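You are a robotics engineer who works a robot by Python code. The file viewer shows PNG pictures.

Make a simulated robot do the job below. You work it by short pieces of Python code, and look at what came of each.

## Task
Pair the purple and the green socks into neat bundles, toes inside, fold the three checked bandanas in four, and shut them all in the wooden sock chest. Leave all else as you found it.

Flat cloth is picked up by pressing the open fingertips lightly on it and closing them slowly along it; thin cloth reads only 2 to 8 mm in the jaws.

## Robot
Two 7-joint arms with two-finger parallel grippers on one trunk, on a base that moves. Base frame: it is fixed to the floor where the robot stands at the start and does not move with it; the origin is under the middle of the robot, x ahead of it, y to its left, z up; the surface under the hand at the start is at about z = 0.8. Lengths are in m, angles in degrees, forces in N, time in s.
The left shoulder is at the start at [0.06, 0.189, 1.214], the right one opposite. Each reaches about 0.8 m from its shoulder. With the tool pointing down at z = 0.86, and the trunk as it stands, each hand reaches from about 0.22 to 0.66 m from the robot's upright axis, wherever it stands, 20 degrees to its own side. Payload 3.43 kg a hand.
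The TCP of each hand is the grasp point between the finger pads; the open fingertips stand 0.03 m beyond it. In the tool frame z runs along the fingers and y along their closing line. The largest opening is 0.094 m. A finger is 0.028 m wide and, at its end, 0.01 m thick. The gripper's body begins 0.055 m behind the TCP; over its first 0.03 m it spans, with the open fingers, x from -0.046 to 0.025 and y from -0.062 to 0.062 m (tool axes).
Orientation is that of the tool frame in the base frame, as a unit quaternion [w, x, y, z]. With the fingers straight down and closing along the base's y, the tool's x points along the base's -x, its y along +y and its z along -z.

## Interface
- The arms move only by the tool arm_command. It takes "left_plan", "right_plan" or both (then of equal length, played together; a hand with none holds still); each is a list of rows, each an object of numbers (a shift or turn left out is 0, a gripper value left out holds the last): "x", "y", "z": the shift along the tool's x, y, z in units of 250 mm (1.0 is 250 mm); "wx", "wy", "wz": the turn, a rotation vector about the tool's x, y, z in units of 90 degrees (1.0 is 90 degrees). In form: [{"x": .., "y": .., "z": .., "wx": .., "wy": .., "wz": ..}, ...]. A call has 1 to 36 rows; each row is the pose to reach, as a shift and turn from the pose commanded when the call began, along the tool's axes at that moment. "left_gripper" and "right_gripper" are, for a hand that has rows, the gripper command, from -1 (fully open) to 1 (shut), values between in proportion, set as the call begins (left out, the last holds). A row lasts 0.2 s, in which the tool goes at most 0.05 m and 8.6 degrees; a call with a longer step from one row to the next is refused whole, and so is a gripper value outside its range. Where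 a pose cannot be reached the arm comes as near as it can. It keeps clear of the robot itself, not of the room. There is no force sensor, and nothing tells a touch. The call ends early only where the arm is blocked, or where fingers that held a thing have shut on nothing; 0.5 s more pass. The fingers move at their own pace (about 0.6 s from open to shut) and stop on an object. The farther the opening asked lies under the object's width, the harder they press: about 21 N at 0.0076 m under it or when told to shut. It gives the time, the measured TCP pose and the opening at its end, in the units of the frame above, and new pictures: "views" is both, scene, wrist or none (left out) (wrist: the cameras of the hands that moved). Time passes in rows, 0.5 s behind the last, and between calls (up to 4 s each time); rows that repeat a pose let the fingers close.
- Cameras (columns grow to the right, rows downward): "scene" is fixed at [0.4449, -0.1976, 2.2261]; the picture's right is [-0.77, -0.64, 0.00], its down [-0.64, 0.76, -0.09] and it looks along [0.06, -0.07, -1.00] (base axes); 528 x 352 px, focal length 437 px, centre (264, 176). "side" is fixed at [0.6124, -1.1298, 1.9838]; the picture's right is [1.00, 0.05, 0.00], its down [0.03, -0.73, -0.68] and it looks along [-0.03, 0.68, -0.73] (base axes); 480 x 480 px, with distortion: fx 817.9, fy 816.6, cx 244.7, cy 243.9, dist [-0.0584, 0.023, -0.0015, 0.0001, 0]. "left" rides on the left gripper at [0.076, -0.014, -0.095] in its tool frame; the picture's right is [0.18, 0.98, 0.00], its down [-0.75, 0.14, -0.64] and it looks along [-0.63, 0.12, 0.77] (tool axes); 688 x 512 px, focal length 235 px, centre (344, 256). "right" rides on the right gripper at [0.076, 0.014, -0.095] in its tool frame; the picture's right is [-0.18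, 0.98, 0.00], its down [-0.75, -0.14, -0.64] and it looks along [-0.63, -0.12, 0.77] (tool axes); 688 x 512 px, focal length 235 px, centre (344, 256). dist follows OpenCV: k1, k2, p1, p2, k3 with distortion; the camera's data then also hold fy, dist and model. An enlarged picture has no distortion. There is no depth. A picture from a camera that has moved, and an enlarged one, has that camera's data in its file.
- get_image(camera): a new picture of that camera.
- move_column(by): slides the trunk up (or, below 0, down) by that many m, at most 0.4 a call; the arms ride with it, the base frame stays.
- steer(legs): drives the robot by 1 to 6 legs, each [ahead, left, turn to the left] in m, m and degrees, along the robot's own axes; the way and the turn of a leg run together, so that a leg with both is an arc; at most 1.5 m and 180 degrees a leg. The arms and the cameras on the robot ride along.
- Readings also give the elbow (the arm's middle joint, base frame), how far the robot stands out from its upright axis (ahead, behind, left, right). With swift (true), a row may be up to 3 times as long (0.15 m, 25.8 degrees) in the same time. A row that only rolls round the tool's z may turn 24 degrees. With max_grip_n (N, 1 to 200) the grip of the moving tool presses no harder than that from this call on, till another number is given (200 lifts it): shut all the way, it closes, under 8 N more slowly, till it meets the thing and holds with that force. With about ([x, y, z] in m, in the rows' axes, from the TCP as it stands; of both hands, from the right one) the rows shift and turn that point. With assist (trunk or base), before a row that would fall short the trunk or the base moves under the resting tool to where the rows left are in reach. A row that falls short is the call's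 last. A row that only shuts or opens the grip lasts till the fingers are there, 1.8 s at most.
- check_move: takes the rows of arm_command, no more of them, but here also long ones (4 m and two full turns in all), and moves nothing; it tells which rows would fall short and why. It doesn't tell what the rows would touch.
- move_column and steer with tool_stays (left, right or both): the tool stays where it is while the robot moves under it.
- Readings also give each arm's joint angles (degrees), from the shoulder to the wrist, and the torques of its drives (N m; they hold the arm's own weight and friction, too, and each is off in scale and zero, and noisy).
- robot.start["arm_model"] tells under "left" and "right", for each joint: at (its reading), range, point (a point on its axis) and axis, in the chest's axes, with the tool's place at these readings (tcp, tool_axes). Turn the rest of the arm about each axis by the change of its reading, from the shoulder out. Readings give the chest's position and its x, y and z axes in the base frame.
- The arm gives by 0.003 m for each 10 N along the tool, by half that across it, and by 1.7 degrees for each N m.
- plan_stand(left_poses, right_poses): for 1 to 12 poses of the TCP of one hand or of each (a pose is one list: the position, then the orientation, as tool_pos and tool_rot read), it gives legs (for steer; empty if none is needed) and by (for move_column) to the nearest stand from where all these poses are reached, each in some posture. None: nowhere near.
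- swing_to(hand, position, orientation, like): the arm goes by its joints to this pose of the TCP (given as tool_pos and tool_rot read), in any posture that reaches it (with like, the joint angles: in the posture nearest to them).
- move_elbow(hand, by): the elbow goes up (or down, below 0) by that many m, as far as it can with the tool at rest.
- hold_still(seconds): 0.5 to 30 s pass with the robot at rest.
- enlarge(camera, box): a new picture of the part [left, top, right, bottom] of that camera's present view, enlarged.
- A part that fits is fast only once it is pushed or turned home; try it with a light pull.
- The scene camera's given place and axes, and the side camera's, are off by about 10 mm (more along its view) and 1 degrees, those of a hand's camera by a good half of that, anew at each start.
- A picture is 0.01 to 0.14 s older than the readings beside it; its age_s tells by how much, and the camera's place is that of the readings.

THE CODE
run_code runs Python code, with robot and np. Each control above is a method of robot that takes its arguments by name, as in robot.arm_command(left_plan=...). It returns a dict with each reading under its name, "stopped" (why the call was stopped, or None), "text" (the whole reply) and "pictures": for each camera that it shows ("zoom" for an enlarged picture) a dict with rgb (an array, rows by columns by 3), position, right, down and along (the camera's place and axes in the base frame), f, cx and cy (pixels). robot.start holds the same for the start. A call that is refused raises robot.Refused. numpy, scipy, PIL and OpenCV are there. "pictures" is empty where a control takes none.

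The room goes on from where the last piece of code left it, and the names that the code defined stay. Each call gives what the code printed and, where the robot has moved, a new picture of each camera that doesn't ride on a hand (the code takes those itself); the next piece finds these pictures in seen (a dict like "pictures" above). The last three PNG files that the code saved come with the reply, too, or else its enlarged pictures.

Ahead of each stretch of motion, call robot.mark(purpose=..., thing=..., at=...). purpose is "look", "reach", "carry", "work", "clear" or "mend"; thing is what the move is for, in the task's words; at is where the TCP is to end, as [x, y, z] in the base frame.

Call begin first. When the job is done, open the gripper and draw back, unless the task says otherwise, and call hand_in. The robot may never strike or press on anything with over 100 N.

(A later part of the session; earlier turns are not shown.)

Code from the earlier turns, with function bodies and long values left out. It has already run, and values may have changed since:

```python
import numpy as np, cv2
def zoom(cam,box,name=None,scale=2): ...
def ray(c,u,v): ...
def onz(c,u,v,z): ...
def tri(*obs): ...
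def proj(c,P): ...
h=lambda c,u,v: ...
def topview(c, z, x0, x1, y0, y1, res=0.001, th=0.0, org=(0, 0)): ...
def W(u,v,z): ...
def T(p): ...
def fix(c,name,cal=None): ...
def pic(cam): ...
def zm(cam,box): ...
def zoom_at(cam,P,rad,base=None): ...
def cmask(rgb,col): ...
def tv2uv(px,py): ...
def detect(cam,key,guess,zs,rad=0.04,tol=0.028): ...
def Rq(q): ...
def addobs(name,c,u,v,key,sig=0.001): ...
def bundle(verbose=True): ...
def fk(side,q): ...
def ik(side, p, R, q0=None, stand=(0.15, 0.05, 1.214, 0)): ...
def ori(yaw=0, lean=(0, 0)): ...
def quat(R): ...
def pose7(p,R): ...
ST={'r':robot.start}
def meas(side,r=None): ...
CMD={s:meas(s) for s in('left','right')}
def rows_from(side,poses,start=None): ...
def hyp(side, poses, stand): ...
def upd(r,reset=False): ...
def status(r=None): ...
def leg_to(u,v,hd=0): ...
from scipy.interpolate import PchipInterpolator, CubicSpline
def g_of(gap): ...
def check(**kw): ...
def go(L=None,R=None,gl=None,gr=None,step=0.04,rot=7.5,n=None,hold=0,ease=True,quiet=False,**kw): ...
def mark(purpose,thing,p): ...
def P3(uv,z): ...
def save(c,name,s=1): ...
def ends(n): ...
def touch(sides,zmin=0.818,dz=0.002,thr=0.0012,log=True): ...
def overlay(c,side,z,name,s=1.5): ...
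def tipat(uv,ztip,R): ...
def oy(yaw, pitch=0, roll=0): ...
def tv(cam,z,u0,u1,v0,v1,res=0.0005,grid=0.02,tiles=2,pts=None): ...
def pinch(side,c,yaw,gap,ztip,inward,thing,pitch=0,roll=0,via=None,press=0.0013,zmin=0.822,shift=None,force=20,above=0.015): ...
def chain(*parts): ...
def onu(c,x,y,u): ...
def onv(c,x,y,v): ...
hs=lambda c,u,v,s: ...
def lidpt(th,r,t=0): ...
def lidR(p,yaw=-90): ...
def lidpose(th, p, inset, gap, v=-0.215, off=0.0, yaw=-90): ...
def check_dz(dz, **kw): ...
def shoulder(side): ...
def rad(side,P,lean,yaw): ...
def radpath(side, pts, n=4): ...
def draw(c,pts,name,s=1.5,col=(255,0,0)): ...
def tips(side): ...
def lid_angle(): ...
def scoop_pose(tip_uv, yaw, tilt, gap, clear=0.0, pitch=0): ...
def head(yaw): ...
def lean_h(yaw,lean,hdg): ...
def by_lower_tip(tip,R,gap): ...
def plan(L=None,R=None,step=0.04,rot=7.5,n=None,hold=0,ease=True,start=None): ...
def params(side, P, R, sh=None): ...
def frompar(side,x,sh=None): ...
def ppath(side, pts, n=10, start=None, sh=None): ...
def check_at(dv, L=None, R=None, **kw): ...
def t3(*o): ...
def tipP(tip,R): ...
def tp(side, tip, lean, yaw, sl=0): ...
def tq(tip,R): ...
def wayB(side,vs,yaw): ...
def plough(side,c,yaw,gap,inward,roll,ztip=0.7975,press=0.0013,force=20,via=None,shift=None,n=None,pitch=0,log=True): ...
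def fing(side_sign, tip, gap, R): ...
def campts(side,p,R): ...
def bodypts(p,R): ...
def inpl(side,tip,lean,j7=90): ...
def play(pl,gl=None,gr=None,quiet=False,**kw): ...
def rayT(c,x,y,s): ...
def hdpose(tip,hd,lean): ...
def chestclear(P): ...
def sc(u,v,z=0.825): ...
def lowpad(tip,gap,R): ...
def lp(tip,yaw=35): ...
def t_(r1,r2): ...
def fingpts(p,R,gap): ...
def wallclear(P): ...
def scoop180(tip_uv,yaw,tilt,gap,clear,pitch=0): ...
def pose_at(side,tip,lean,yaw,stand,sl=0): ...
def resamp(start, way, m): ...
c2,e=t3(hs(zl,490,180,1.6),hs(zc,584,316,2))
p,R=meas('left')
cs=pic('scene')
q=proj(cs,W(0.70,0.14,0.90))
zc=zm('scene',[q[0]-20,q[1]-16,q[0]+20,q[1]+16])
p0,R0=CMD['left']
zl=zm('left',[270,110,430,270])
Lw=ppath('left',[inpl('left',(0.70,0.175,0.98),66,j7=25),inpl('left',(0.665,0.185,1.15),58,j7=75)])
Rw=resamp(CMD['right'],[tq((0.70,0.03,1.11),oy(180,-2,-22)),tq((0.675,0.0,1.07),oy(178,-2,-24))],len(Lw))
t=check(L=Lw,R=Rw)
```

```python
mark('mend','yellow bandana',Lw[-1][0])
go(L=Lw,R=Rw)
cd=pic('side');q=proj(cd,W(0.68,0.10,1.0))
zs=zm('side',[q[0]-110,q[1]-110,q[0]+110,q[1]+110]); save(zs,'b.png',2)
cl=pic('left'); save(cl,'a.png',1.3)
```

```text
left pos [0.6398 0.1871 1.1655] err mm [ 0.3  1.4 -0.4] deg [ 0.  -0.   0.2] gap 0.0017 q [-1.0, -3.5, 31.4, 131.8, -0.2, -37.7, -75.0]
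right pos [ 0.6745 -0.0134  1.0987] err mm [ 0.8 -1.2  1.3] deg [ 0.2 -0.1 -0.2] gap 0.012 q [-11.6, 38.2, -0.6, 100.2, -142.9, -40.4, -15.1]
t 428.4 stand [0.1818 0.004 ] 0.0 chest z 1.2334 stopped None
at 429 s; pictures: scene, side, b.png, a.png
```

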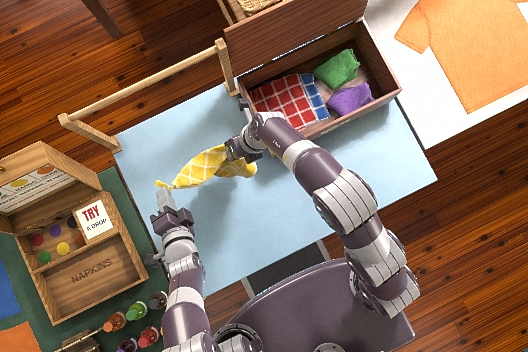

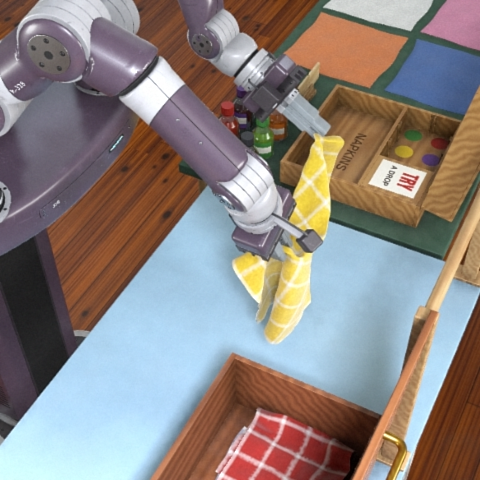

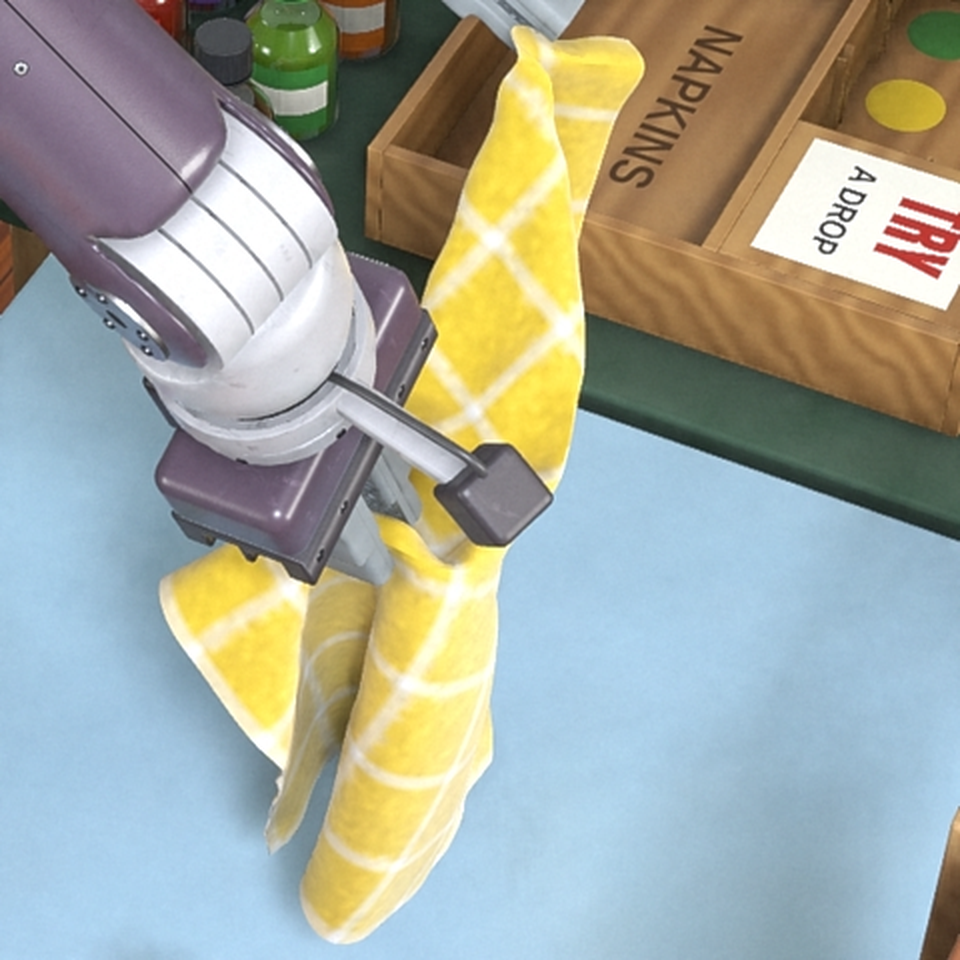

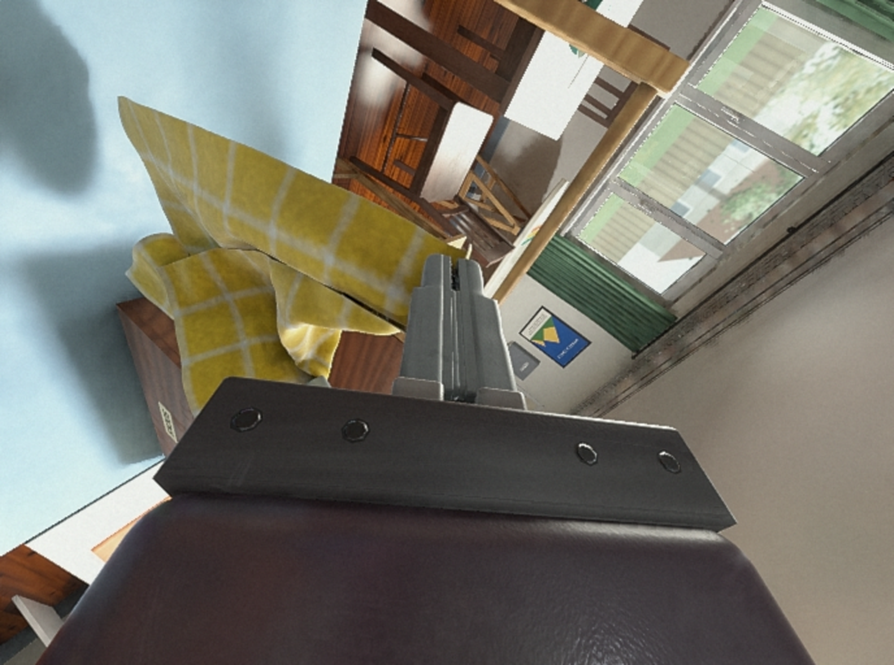

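```python
def fkT(side,q,st):
    p,R,pts,_=fk(side,q);return p+np.array(st[:3]),R,pts+np.array(st[:3])
st=(0.182,0.004,1.2334,0)
q0=np.array(ST['r']['right_joint angles'])
pa,Ra,_=fkT('right',q0,st);print(pa,meas('right')[0])
tg=frompar('right',np.r_[inpl('right',(0.565,0.0,0.975),64,j7=0)[0],64,0,inpl('right',(0.565,0.0,0.975),64,j7=0)[3]])
q1,e=ik('right',*tg,[-25,40,50,105,0,-90,0],stand=st);print(q1.round(0),e)
qm=(q0+q1)/2+np.array([14,0,0,0,0,0,0])
f=PchipInterpolator([0,0.5,1],np.array([q0,qm,q1]))
jp=[]
for s in np.linspace(0,1,21)[1:]:
    p_,R_,pts=fkT('right',f(s),st);jp.append((p_+(meas('right')[0]-pa)*(1-s),R_))
    if round(s*20)%2==0: print(round(s,2),(p_+0.03*R_[:,2]).round(3),R_[:,2].round(2),'wrist',pts[5].round(2),'elbow',pts[3].round(2),'cam',campts('right',p_,R_).mean(0).round(2),chestclear(np.r_[campts('right',p_,R_),bodypts(p_,R_),fingpts(p_,R_,0.035)]).round(3))
```

```text
[ 0.6712 -0.014   1.1001] [ 0.6745 -0.0134  1.0987]
[-30.  33.  55. 117.   1. -89.   0.] 2.400351690292162e-08
0.1 [0.64  0.013 1.058] [-0.04  0.56 -0.83] wrist [ 0.65 -0.12  1.25] elbow [ 0.47 -0.15  1.45] cam [ 0.72 -0.09  1.15] 0.15
0.2 [0.619 0.034 1.054] [-0.06  0.7  -0.71] wrist [ 0.63 -0.13  1.22] elbow [ 0.47 -0.15  1.44] cam [ 0.69 -0.1   1.1 ] 0.138
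0.3 [0.609 0.053 1.055] [-0.02  0.81 -0.58] wrist [ 0.61 -0.14  1.19] elbow [ 0.48 -0.15  1.43] cam [ 0.65 -0.1   1.07] 0.107
0.4 [0.611 0.065 1.056] [ 0.09  0.88 -0.47] wrist [ 0.59 -0.14  1.17] elbow [ 0.48 -0.15  1.42] cam [ 0.62 -0.1   1.05] 0.098
0.5 [0.62  0.064 1.054] [ 0.25  0.89 -0.38] wrist [ 0.56 -0.15  1.14] elbow [ 0.49 -0.15  1.4 ] cam [ 0.59 -0.09  1.02] 0.091
0.6 [0.628 0.057 1.044] [ 0.41  0.85 -0.33] wrist [ 0.53 -0.14  1.12] elbow [ 0.49 -0.15  1.39] cam [ 0.56 -0.08  1.01] 0.098
0.7 [0.626 0.049 1.029] [ 0.54  0.77 -0.33] wrist [ 0.5  -0.13  1.11] elbow [ 0.49 -0.13  1.38] cam [ 0.53 -0.07  0.99] 0.119
0.8 [0.613 0.039 1.009] [ 0.65  0.67 -0.36] wrist [ 0.46 -0.12  1.09] elbow [ 0.48 -0.11  1.36] cam [ 0.49 -0.06  0.98] 0.112
0.9 [0.592 0.024 0.989] [ 0.73  0.56 -0.4 ] wrist [ 0.42 -0.11  1.08] elbow [ 0.47 -0.09  1.35] cam [ 0.45 -0.06  0.96] 0.124
1.0 [ 0.565 -0.     0.975] [ 0.78  0.44 -0.44] wrist [ 0.38 -0.1   1.08] elbow [ 0.45 -0.06  1.34] cam [ 0.42 -0.07  0.96] 0.127
at 429 s; pictures: none, as the robot has not moved
```

```python
qm=(q0+q1)/2+np.array([19,0,0,0,0,0,0])
f=PchipInterpolator([0,0.5,1],np.array([q0,qm,q1]))
jp=[]
for s in np.linspace(0,1,41)[1:]:
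    p_,R_,pts=fkT('right',f(s),st);jp.append((p_+(CMD['right'][0]-pa)*(1-s),R_))
Lw=resamp(CMD['left'],ppath('left',[inpl('left',(0.705,0.175,1.25),62,j7=90)]),20);Lw=Lw+[Lw[-1]]*20
t=check(L=Lw,R=jp); assert 'short' not in t
mark('mend','yellow bandana',jp[-1][0])
pl=plan(L=Lw,R=jp)
for s in pl: pl[s]=[CMD[s]]*2+pl[s]
play(pl,gr=0.035)
cd=pic('side');q=proj(cd,W(0.70,0.15,1.02))
zs=zm('side',[q[0]-125,q[1]-125,q[0]+125,q[1]+125]); save(zs,'b.png',2)
cr=pic('right'); save(np.clip((cr['rgb']/255.)**0.7*255,0,255).astype(np.uint8),'a.png',1.5)
cl=pic('left'); save(cl,'c.png',1.3)
```

```text
24 rows: every row is in reach
left pos [0.6788 0.1779 1.2626] err mm [ 0.3  1.7 -1.5] deg [-0.1  0.1  0. ] gap 0.0017 q [-2.0, -7.5, 21.1, 125.2, -1.0, -20.7, -89.2]
right pos [ 0.542  -0.0135  0.9896] err mm [ 0.5 -0.4  1.4] deg [ 0.2  0.1 -0.1] gap 0.035 q [-29.6, 47.4, 36.9, 128.8, 0.1, -97.2, 0.4]
t 434.8 stand [0.1818 0.004 ] 0.0 chest z 1.2367 stopped None
at 435 s; pictures: scene, side, b.png, a.png, c.png
```

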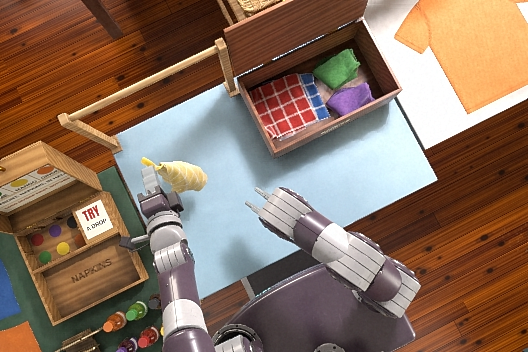

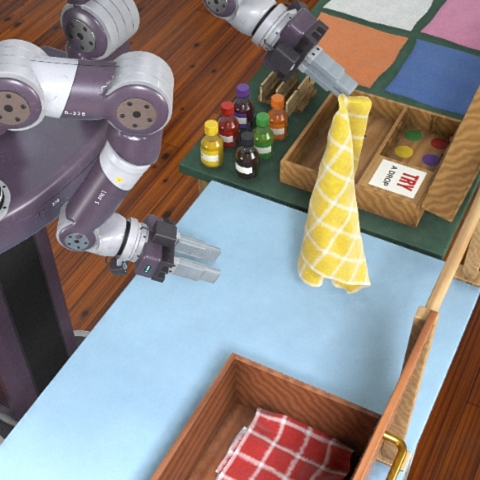

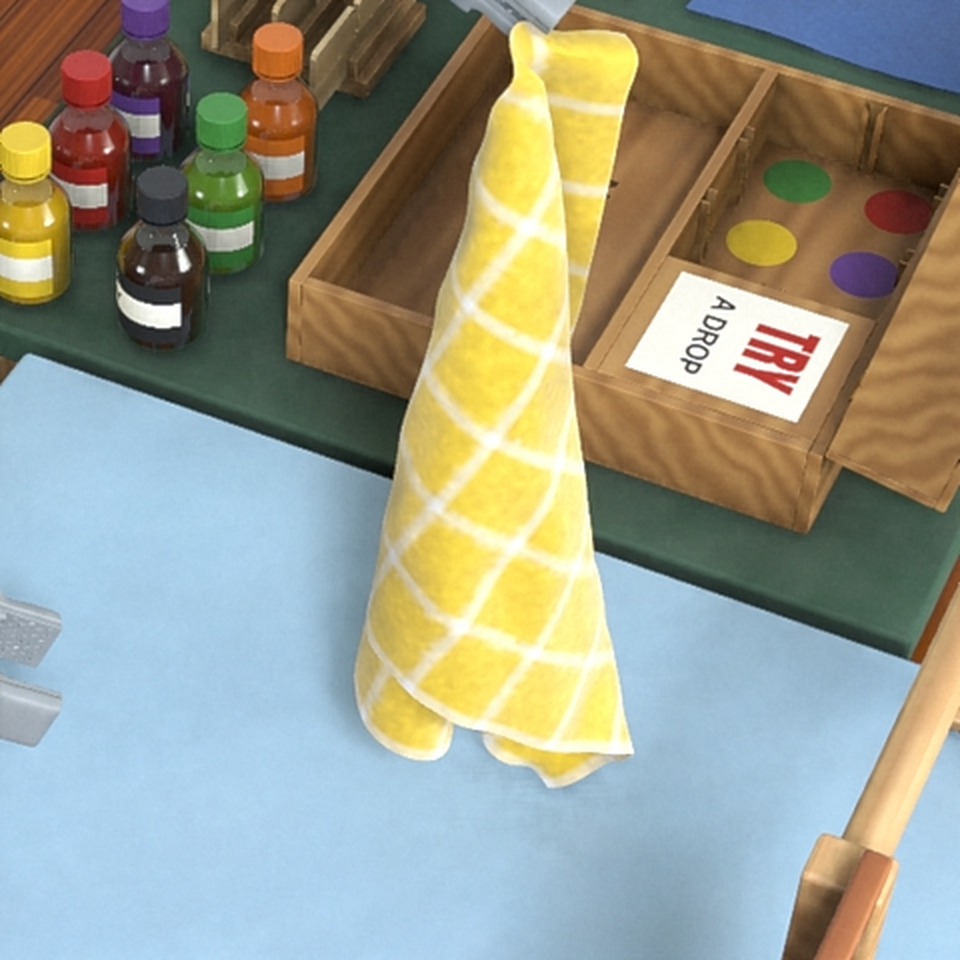

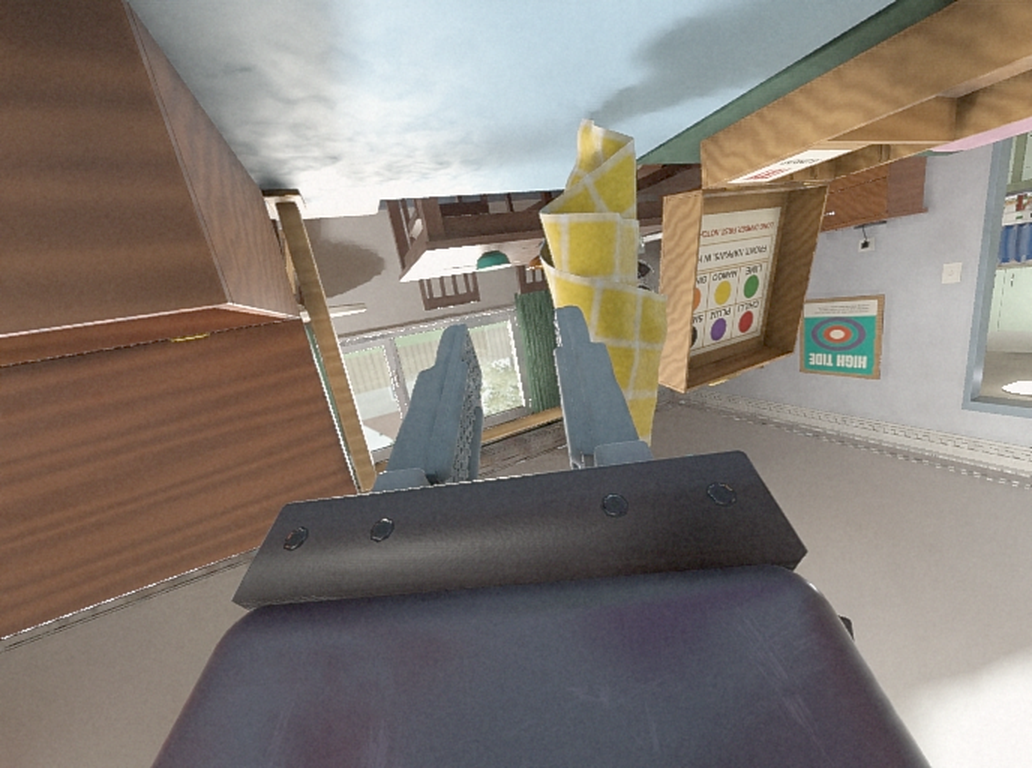

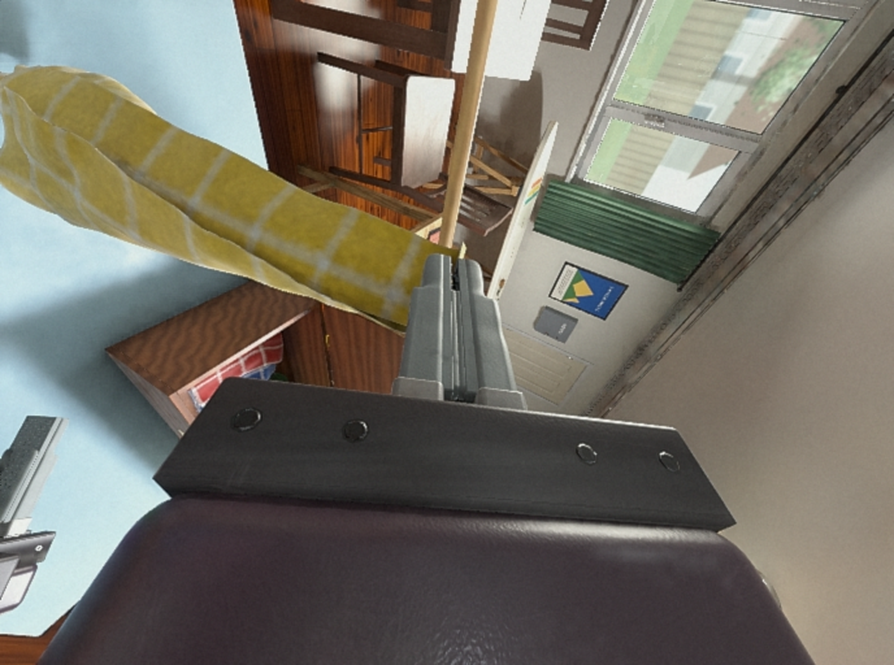

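```python
zr=zm('right',[330,65,470,235]); save(np.clip((zr['rgb']/255.)**0.8*255,0,255).astype(np.uint8),'a.png',1.8)
zs=zm('side',[290,225,385,305]); save(zs,'b.png',2)
cs=pic('scene');zc=zm('scene',[135,150,215,200]); save(zc,'c.png',2)
```

```text
at 435 s; pictures: a.png, b.png, c.png
```

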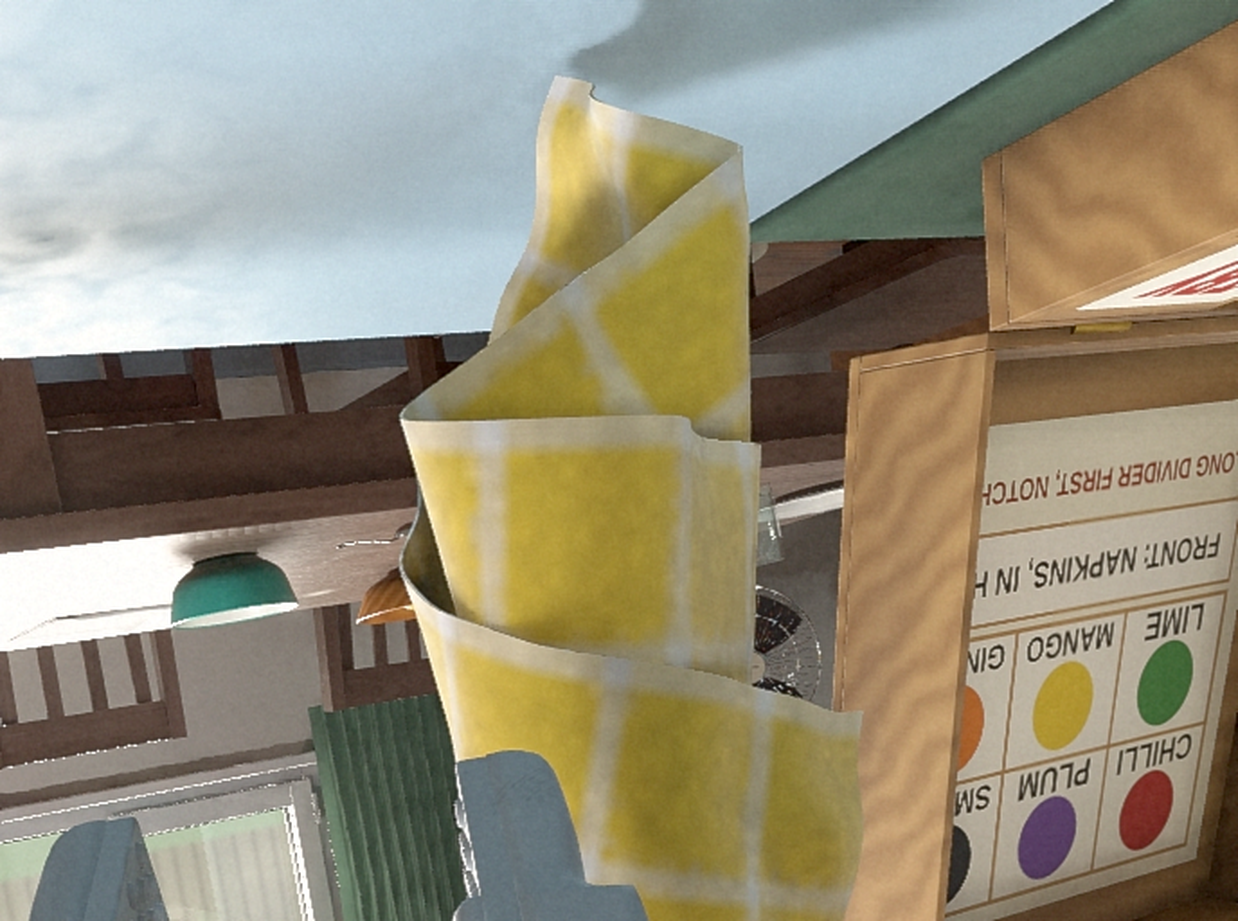

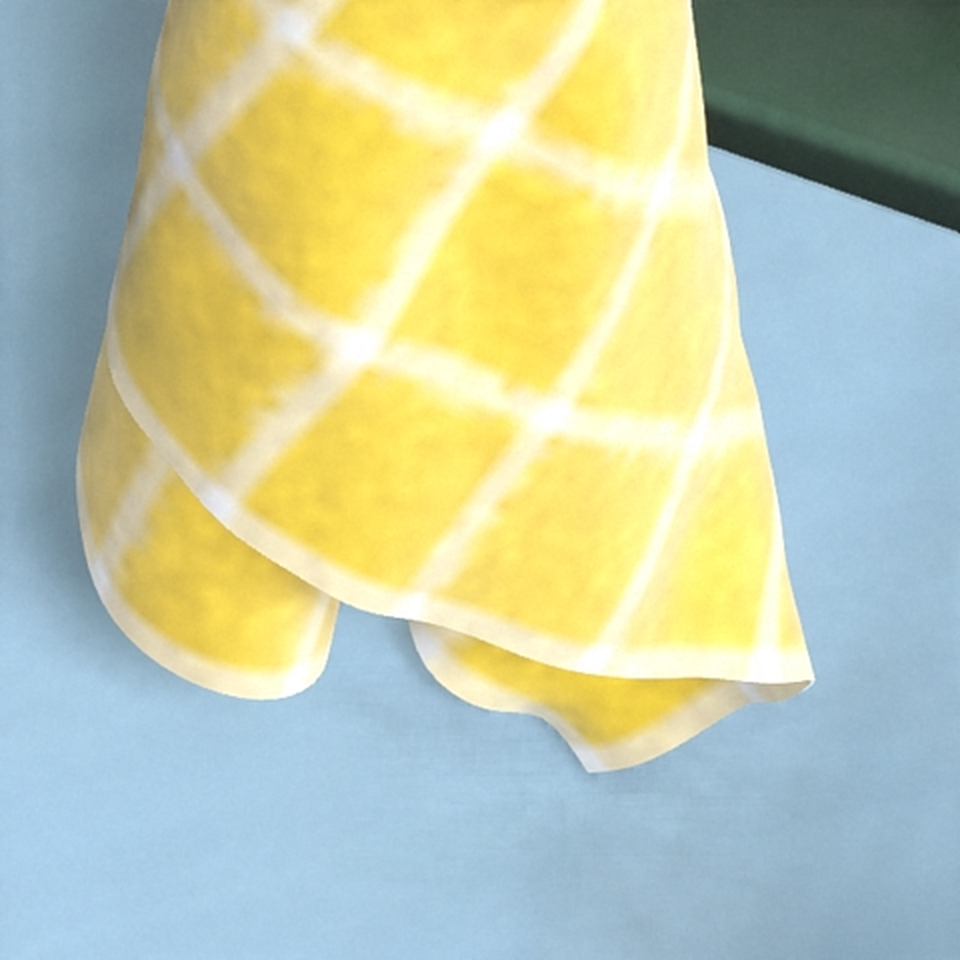

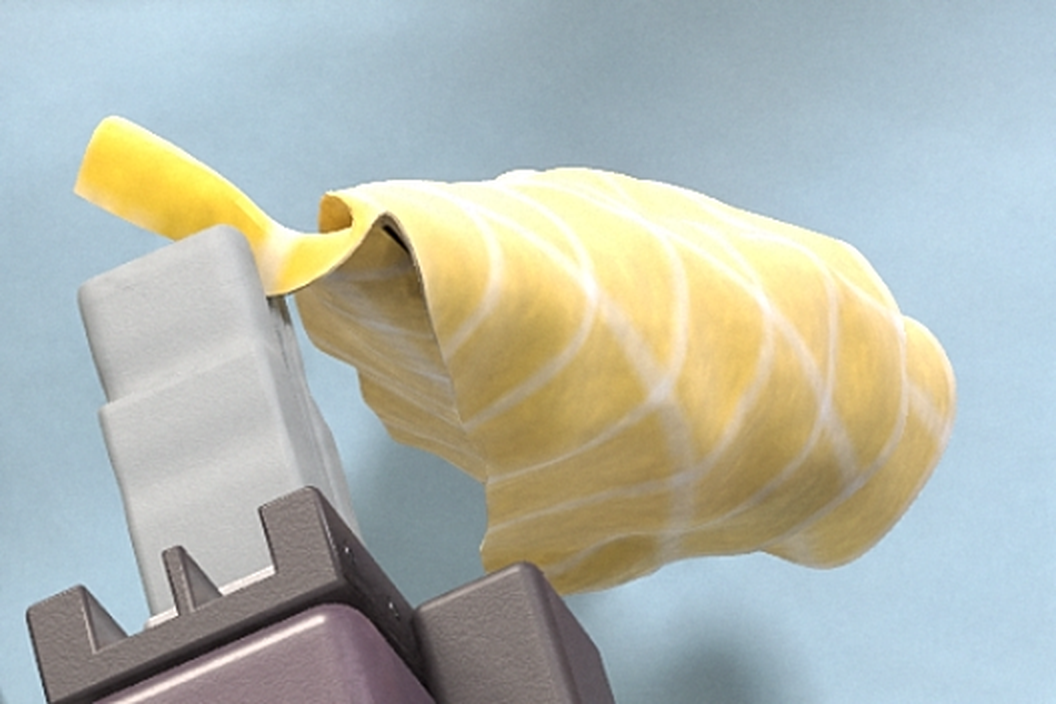

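```python
zl=zm('left',[0,30,200,200]); save(np.clip((zl['rgb']/255.)**0.7*255,0,255).astype(np.uint8),'a.png',1.6)
```

```text
at 435 s; pictures: a.png
```

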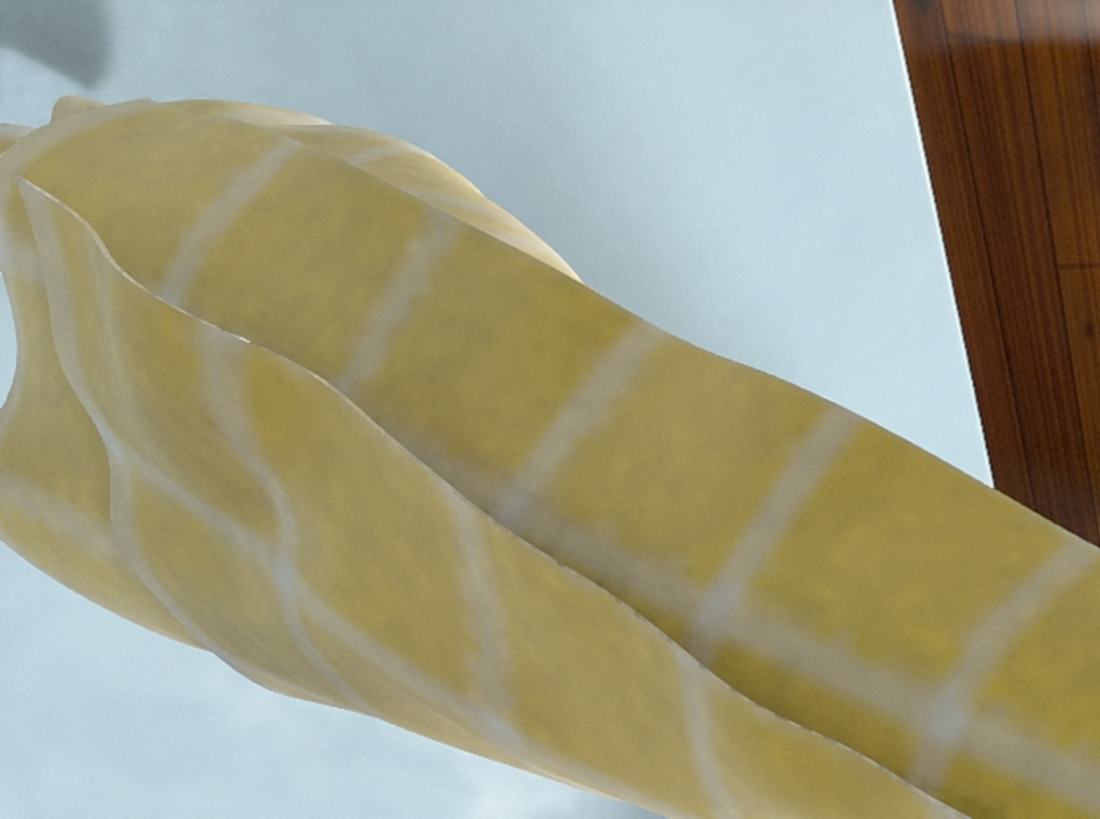

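```python
print('corner1',t3(hs(zr,862,712,1.8),hs(zl,20,178,1.6),hs(zc,482,548,2)))
print('bottom edge',t3(hs(zr,760,684,1.8),hs(zl,108,440,1.6)))
print('tail',t3(hs(zr,558,78,1.8),hs(zs,592,770,2)))
q=ST['r']['left_joint angles']
for lean,j7,u in((45,50,0.70),(30,0,0.69),(25,-35,0.68),(20,-35,0.68),(25,-35,0.65)):
    x=inpl('left',(u,0.15,1.25),lean,j7=j7);p_,R_=frompar('left',np.r_[x[0],x[1],x[2],x[3]])
    q,e=ik('left',p_,R_,q,stand=(0.182,0.004,1.237,0));print(lean,j7,q.round(0),round(e,4))
Lw=ppath('left',[inpl('left',(0.695,0.165,1.255),42,j7=45),inpl('left',(0.675,0.15,1.255),27,j7=-30)])
t=check(L=Lw)
```

```text
corner1 (array([0.6757, 0.1963, 0.9777]), array([3.3, 6.5, 9.2]))
bottom edge (array([0.6631, 0.1587, 0.9663]), array([1.1, 1.1]))
tail (array([0.7407, 0.1793, 0.8041]), array([1.8, 1.8]))
45 50 [ -5.  -1.  11. 116.   3.   9. -53.] 0.0
30 0 [ -5.  10.  -3. 111.   0.  32.  -1.] 0.0
25 -35 [ -6.  12.  -6. 109.   0.  40.  34.] 0.0
20 -35 [ -6.  17. -10. 106.   0.  47.  34.] 0.0
25 -35 [ -6.   8.  -9. 117.   0.  38.  34.] 0.0
19 rows: every row is in reach
at 435 s; pictures: scene, side
```

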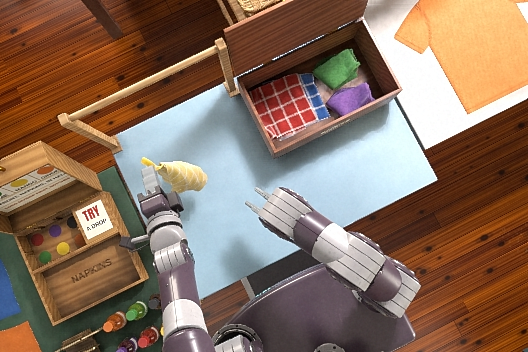

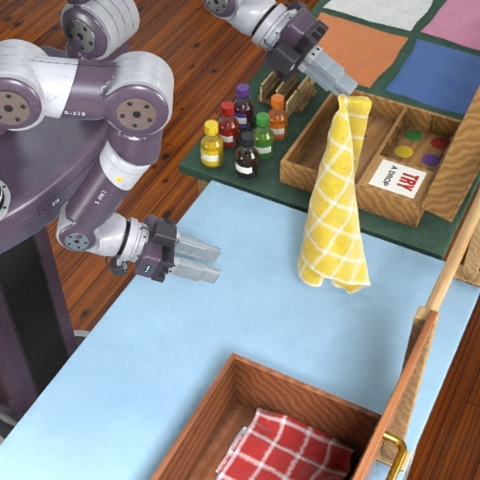

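```python
Lw=ppath('left',[inpl('left',(0.70,0.17,1.268),42,j7=45),inpl('left',(0.69,0.16,1.27),26,j7=-35)])
t=check(L=Lw); assert 'short' not in t
mark('mend','yellow bandana',Lw[-1][0])
go(L=Lw,hold=3)
cd=pic('side');q=proj(cd,W(0.70,0.15,1.03))
zs=zm('side',[q[0]-125,q[1]-125,q[0]+125,q[1]+125]); save(zs,'b.png',2)
cr=pic('right'); save(np.clip((cr['rgb']/255.)**0.7*255,0,255).astype(np.uint8),'a.png',1.5)
cs=pic('scene');zc=zm('scene',[140,145,230,205]); save(zc,'c.png',2)
```

```text
20 rows: every row is in reach
left pos [0.6775 0.1629 1.2961] err mm [ 0.6  1.9 -0.9] deg [-0.   0.  -0.3] gap 0.0013 q [-4.0, 5.5, 5.3, 99.8, 0.5, 43.2, 34.0]
right pos [ 0.5417 -0.0135  0.9893] err mm [ 0.2 -0.4  1.1] deg [-0.1 -0.3 -0.1] gap 0.035 q [-29.9, 47.6, 37.2, 128.6, 0.6, -97.7, 0.2]
t 439.8 stand [0.1818 0.004 ] 0.0 chest z 1.2367 stopped None
at 441 s; pictures: scene, side, b.png, a.png, c.png
```

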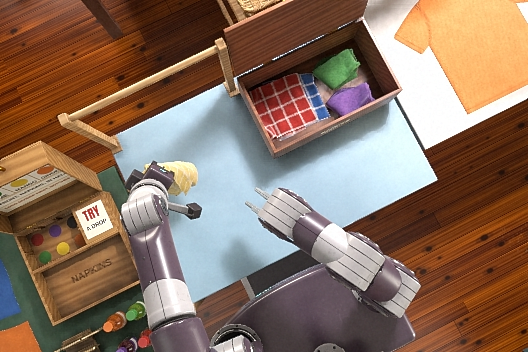

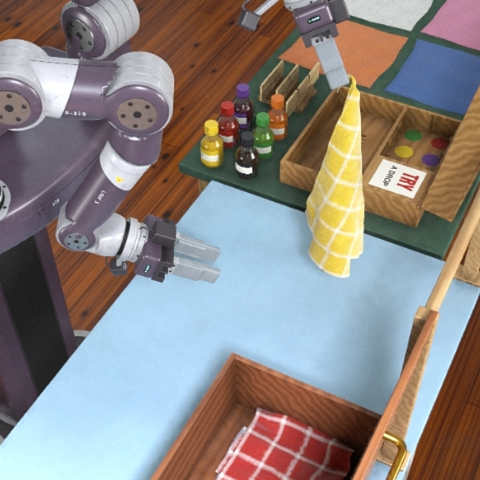

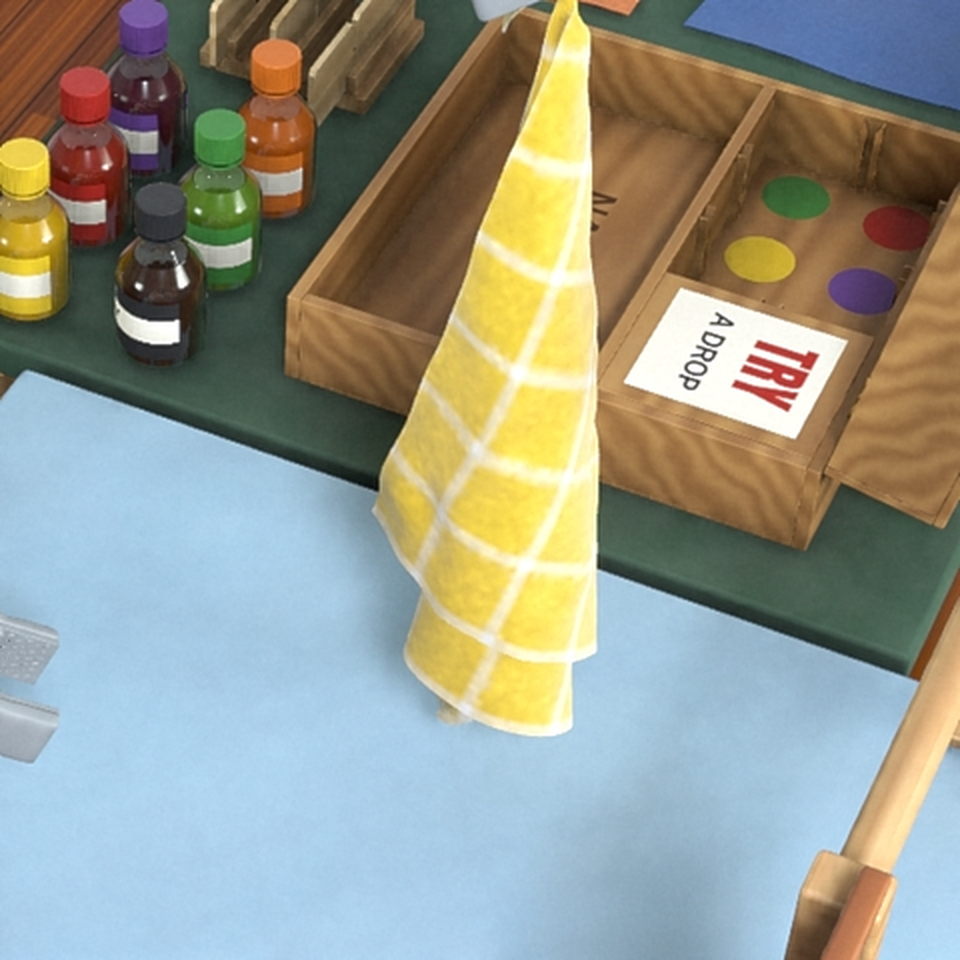

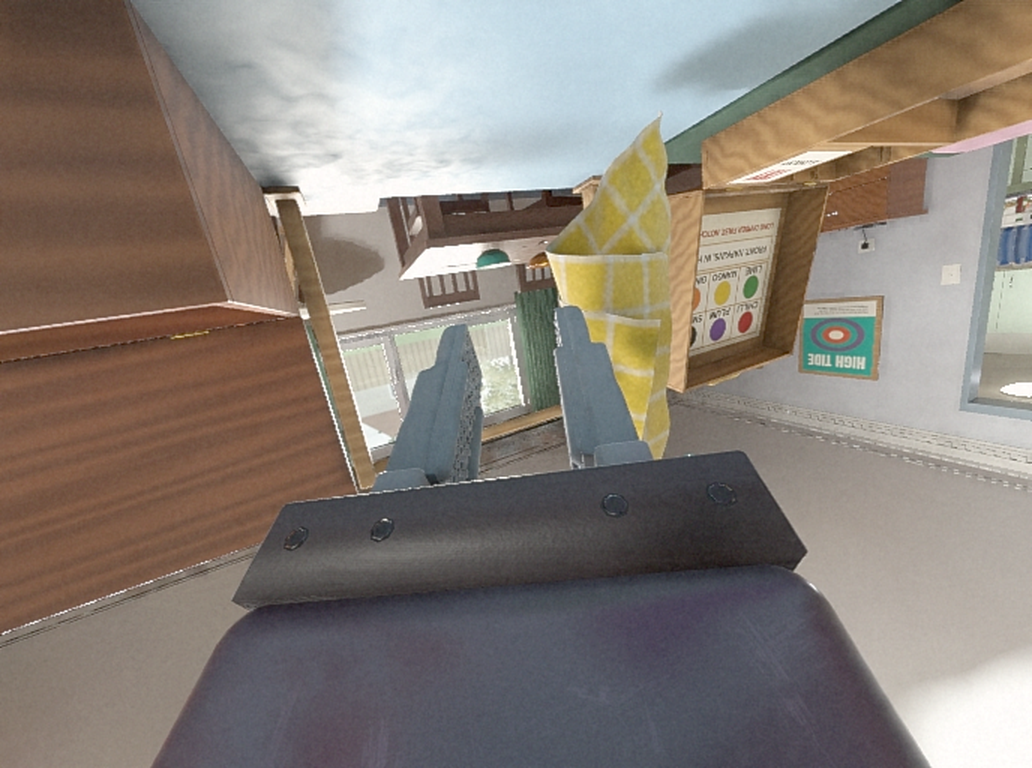

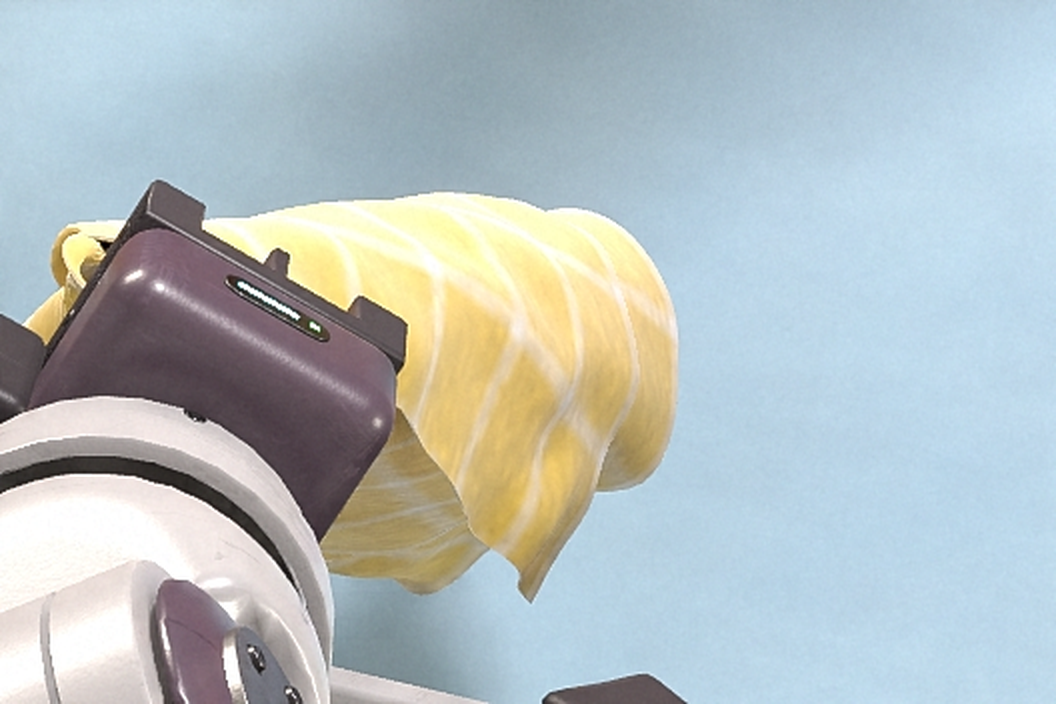

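```python
zl=zm('left',[270,110,430,270]); save(np.clip((zl['rgb']/255.)**0.7*255,0,255).astype(np.uint8),'a.png',1.3)
cl=pic('left'); save(cl,'b.png',1.3)
print(t3(hs(zc,530,602,2),hs(zs,373,510,2),hs(cr,658,320,1.5)))
print(t3(hs(zc,600,465,2),hs(zs,422,585,2)))
z2=zm('side',[320,55,380,115]); save(z2,'c.png',1.6)
```

```text
(array([0.649 , 0.1599, 0.9904]), array([5. , 7.4, 4.6]))
(array([0.6782, 0.1408, 0.962 ]), array([3., 3.]))
at 442 s; pictures: a.png, b.png, c.png
```

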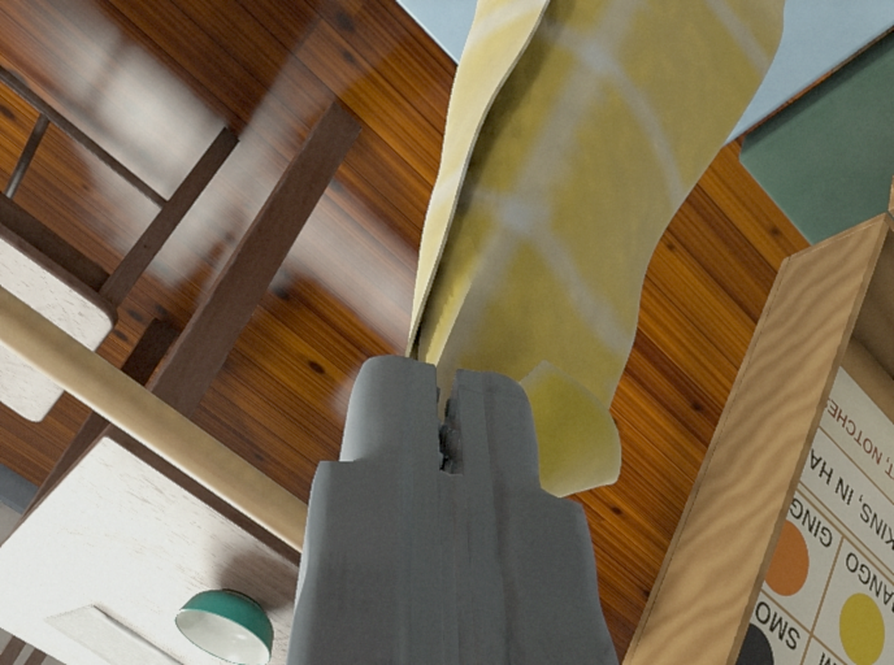

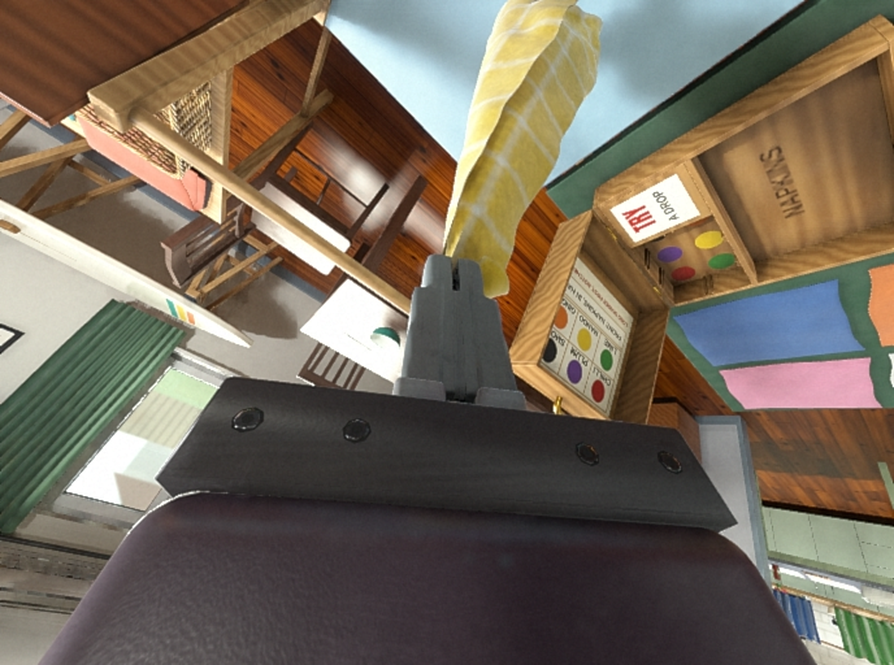

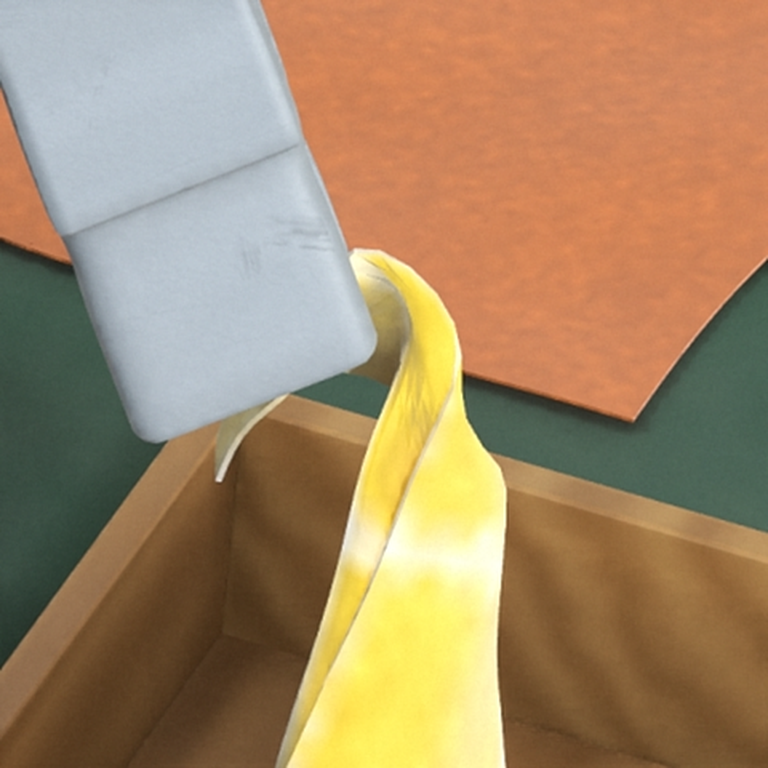

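```python
Lw=ppath('left',[inpl('left',(0.715,0.095,1.27),28,j7=-110)])
Rw=resamp(CMD['right'],ppath('right',[inpl('right',(0.585,0.015,1.0),70,j7=0)]),len(Lw))
t=check(L=Lw,R=Rw); assert 'short' not in t
mark('mend','yellow bandana',Lw[-1][0])
go(L=Lw,R=Rw,hold=3,rot=6.5)
cd=pic('side');q=proj(cd,W(0.70,0.08,1.03))
zs=zm('side',[q[0]-125,q[1]-125,q[0]+125,q[1]+125]); save(zs,'b.png',2)
zr=zm('right',[260,90,460,300]); save(np.clip((zr['rgb']/255.)**0.7*255,0,255).astype(np.uint8),'a.png',1.7)
cs=pic('scene');q=proj(cs,W(0.67,0.07,1.0));zc=zm('scene',[q[0]-40,q[1]-28,q[0]+40,q[1]+28]); save(zc,'c.png',2)
```

```text
11 rows: every row is in reach
left pos [0.7017 0.0997 1.2953] err mm [ 0.5  1.7 -1.2] deg [ 0.1  0.2 -0.3] gap 0.0013 q [-11.6, 10.4, 5.5, 93.9, 0.2, 42.3, 109.2]
right pos [0.5607 0.0008 1.0112] err mm [ 0.2 -0.3  0.9] deg [-0.3 -0.  -0.2] gap 0.035 q [-30.7, 45.8, 36.1, 127.2, 1.2, -99.1, 0.3]
t 445.4 stand [0.1818 0.004 ] 0.0 chest z 1.2367 stopped None
at 446 s; pictures: scene, side, b.png, a.png, c.png
```

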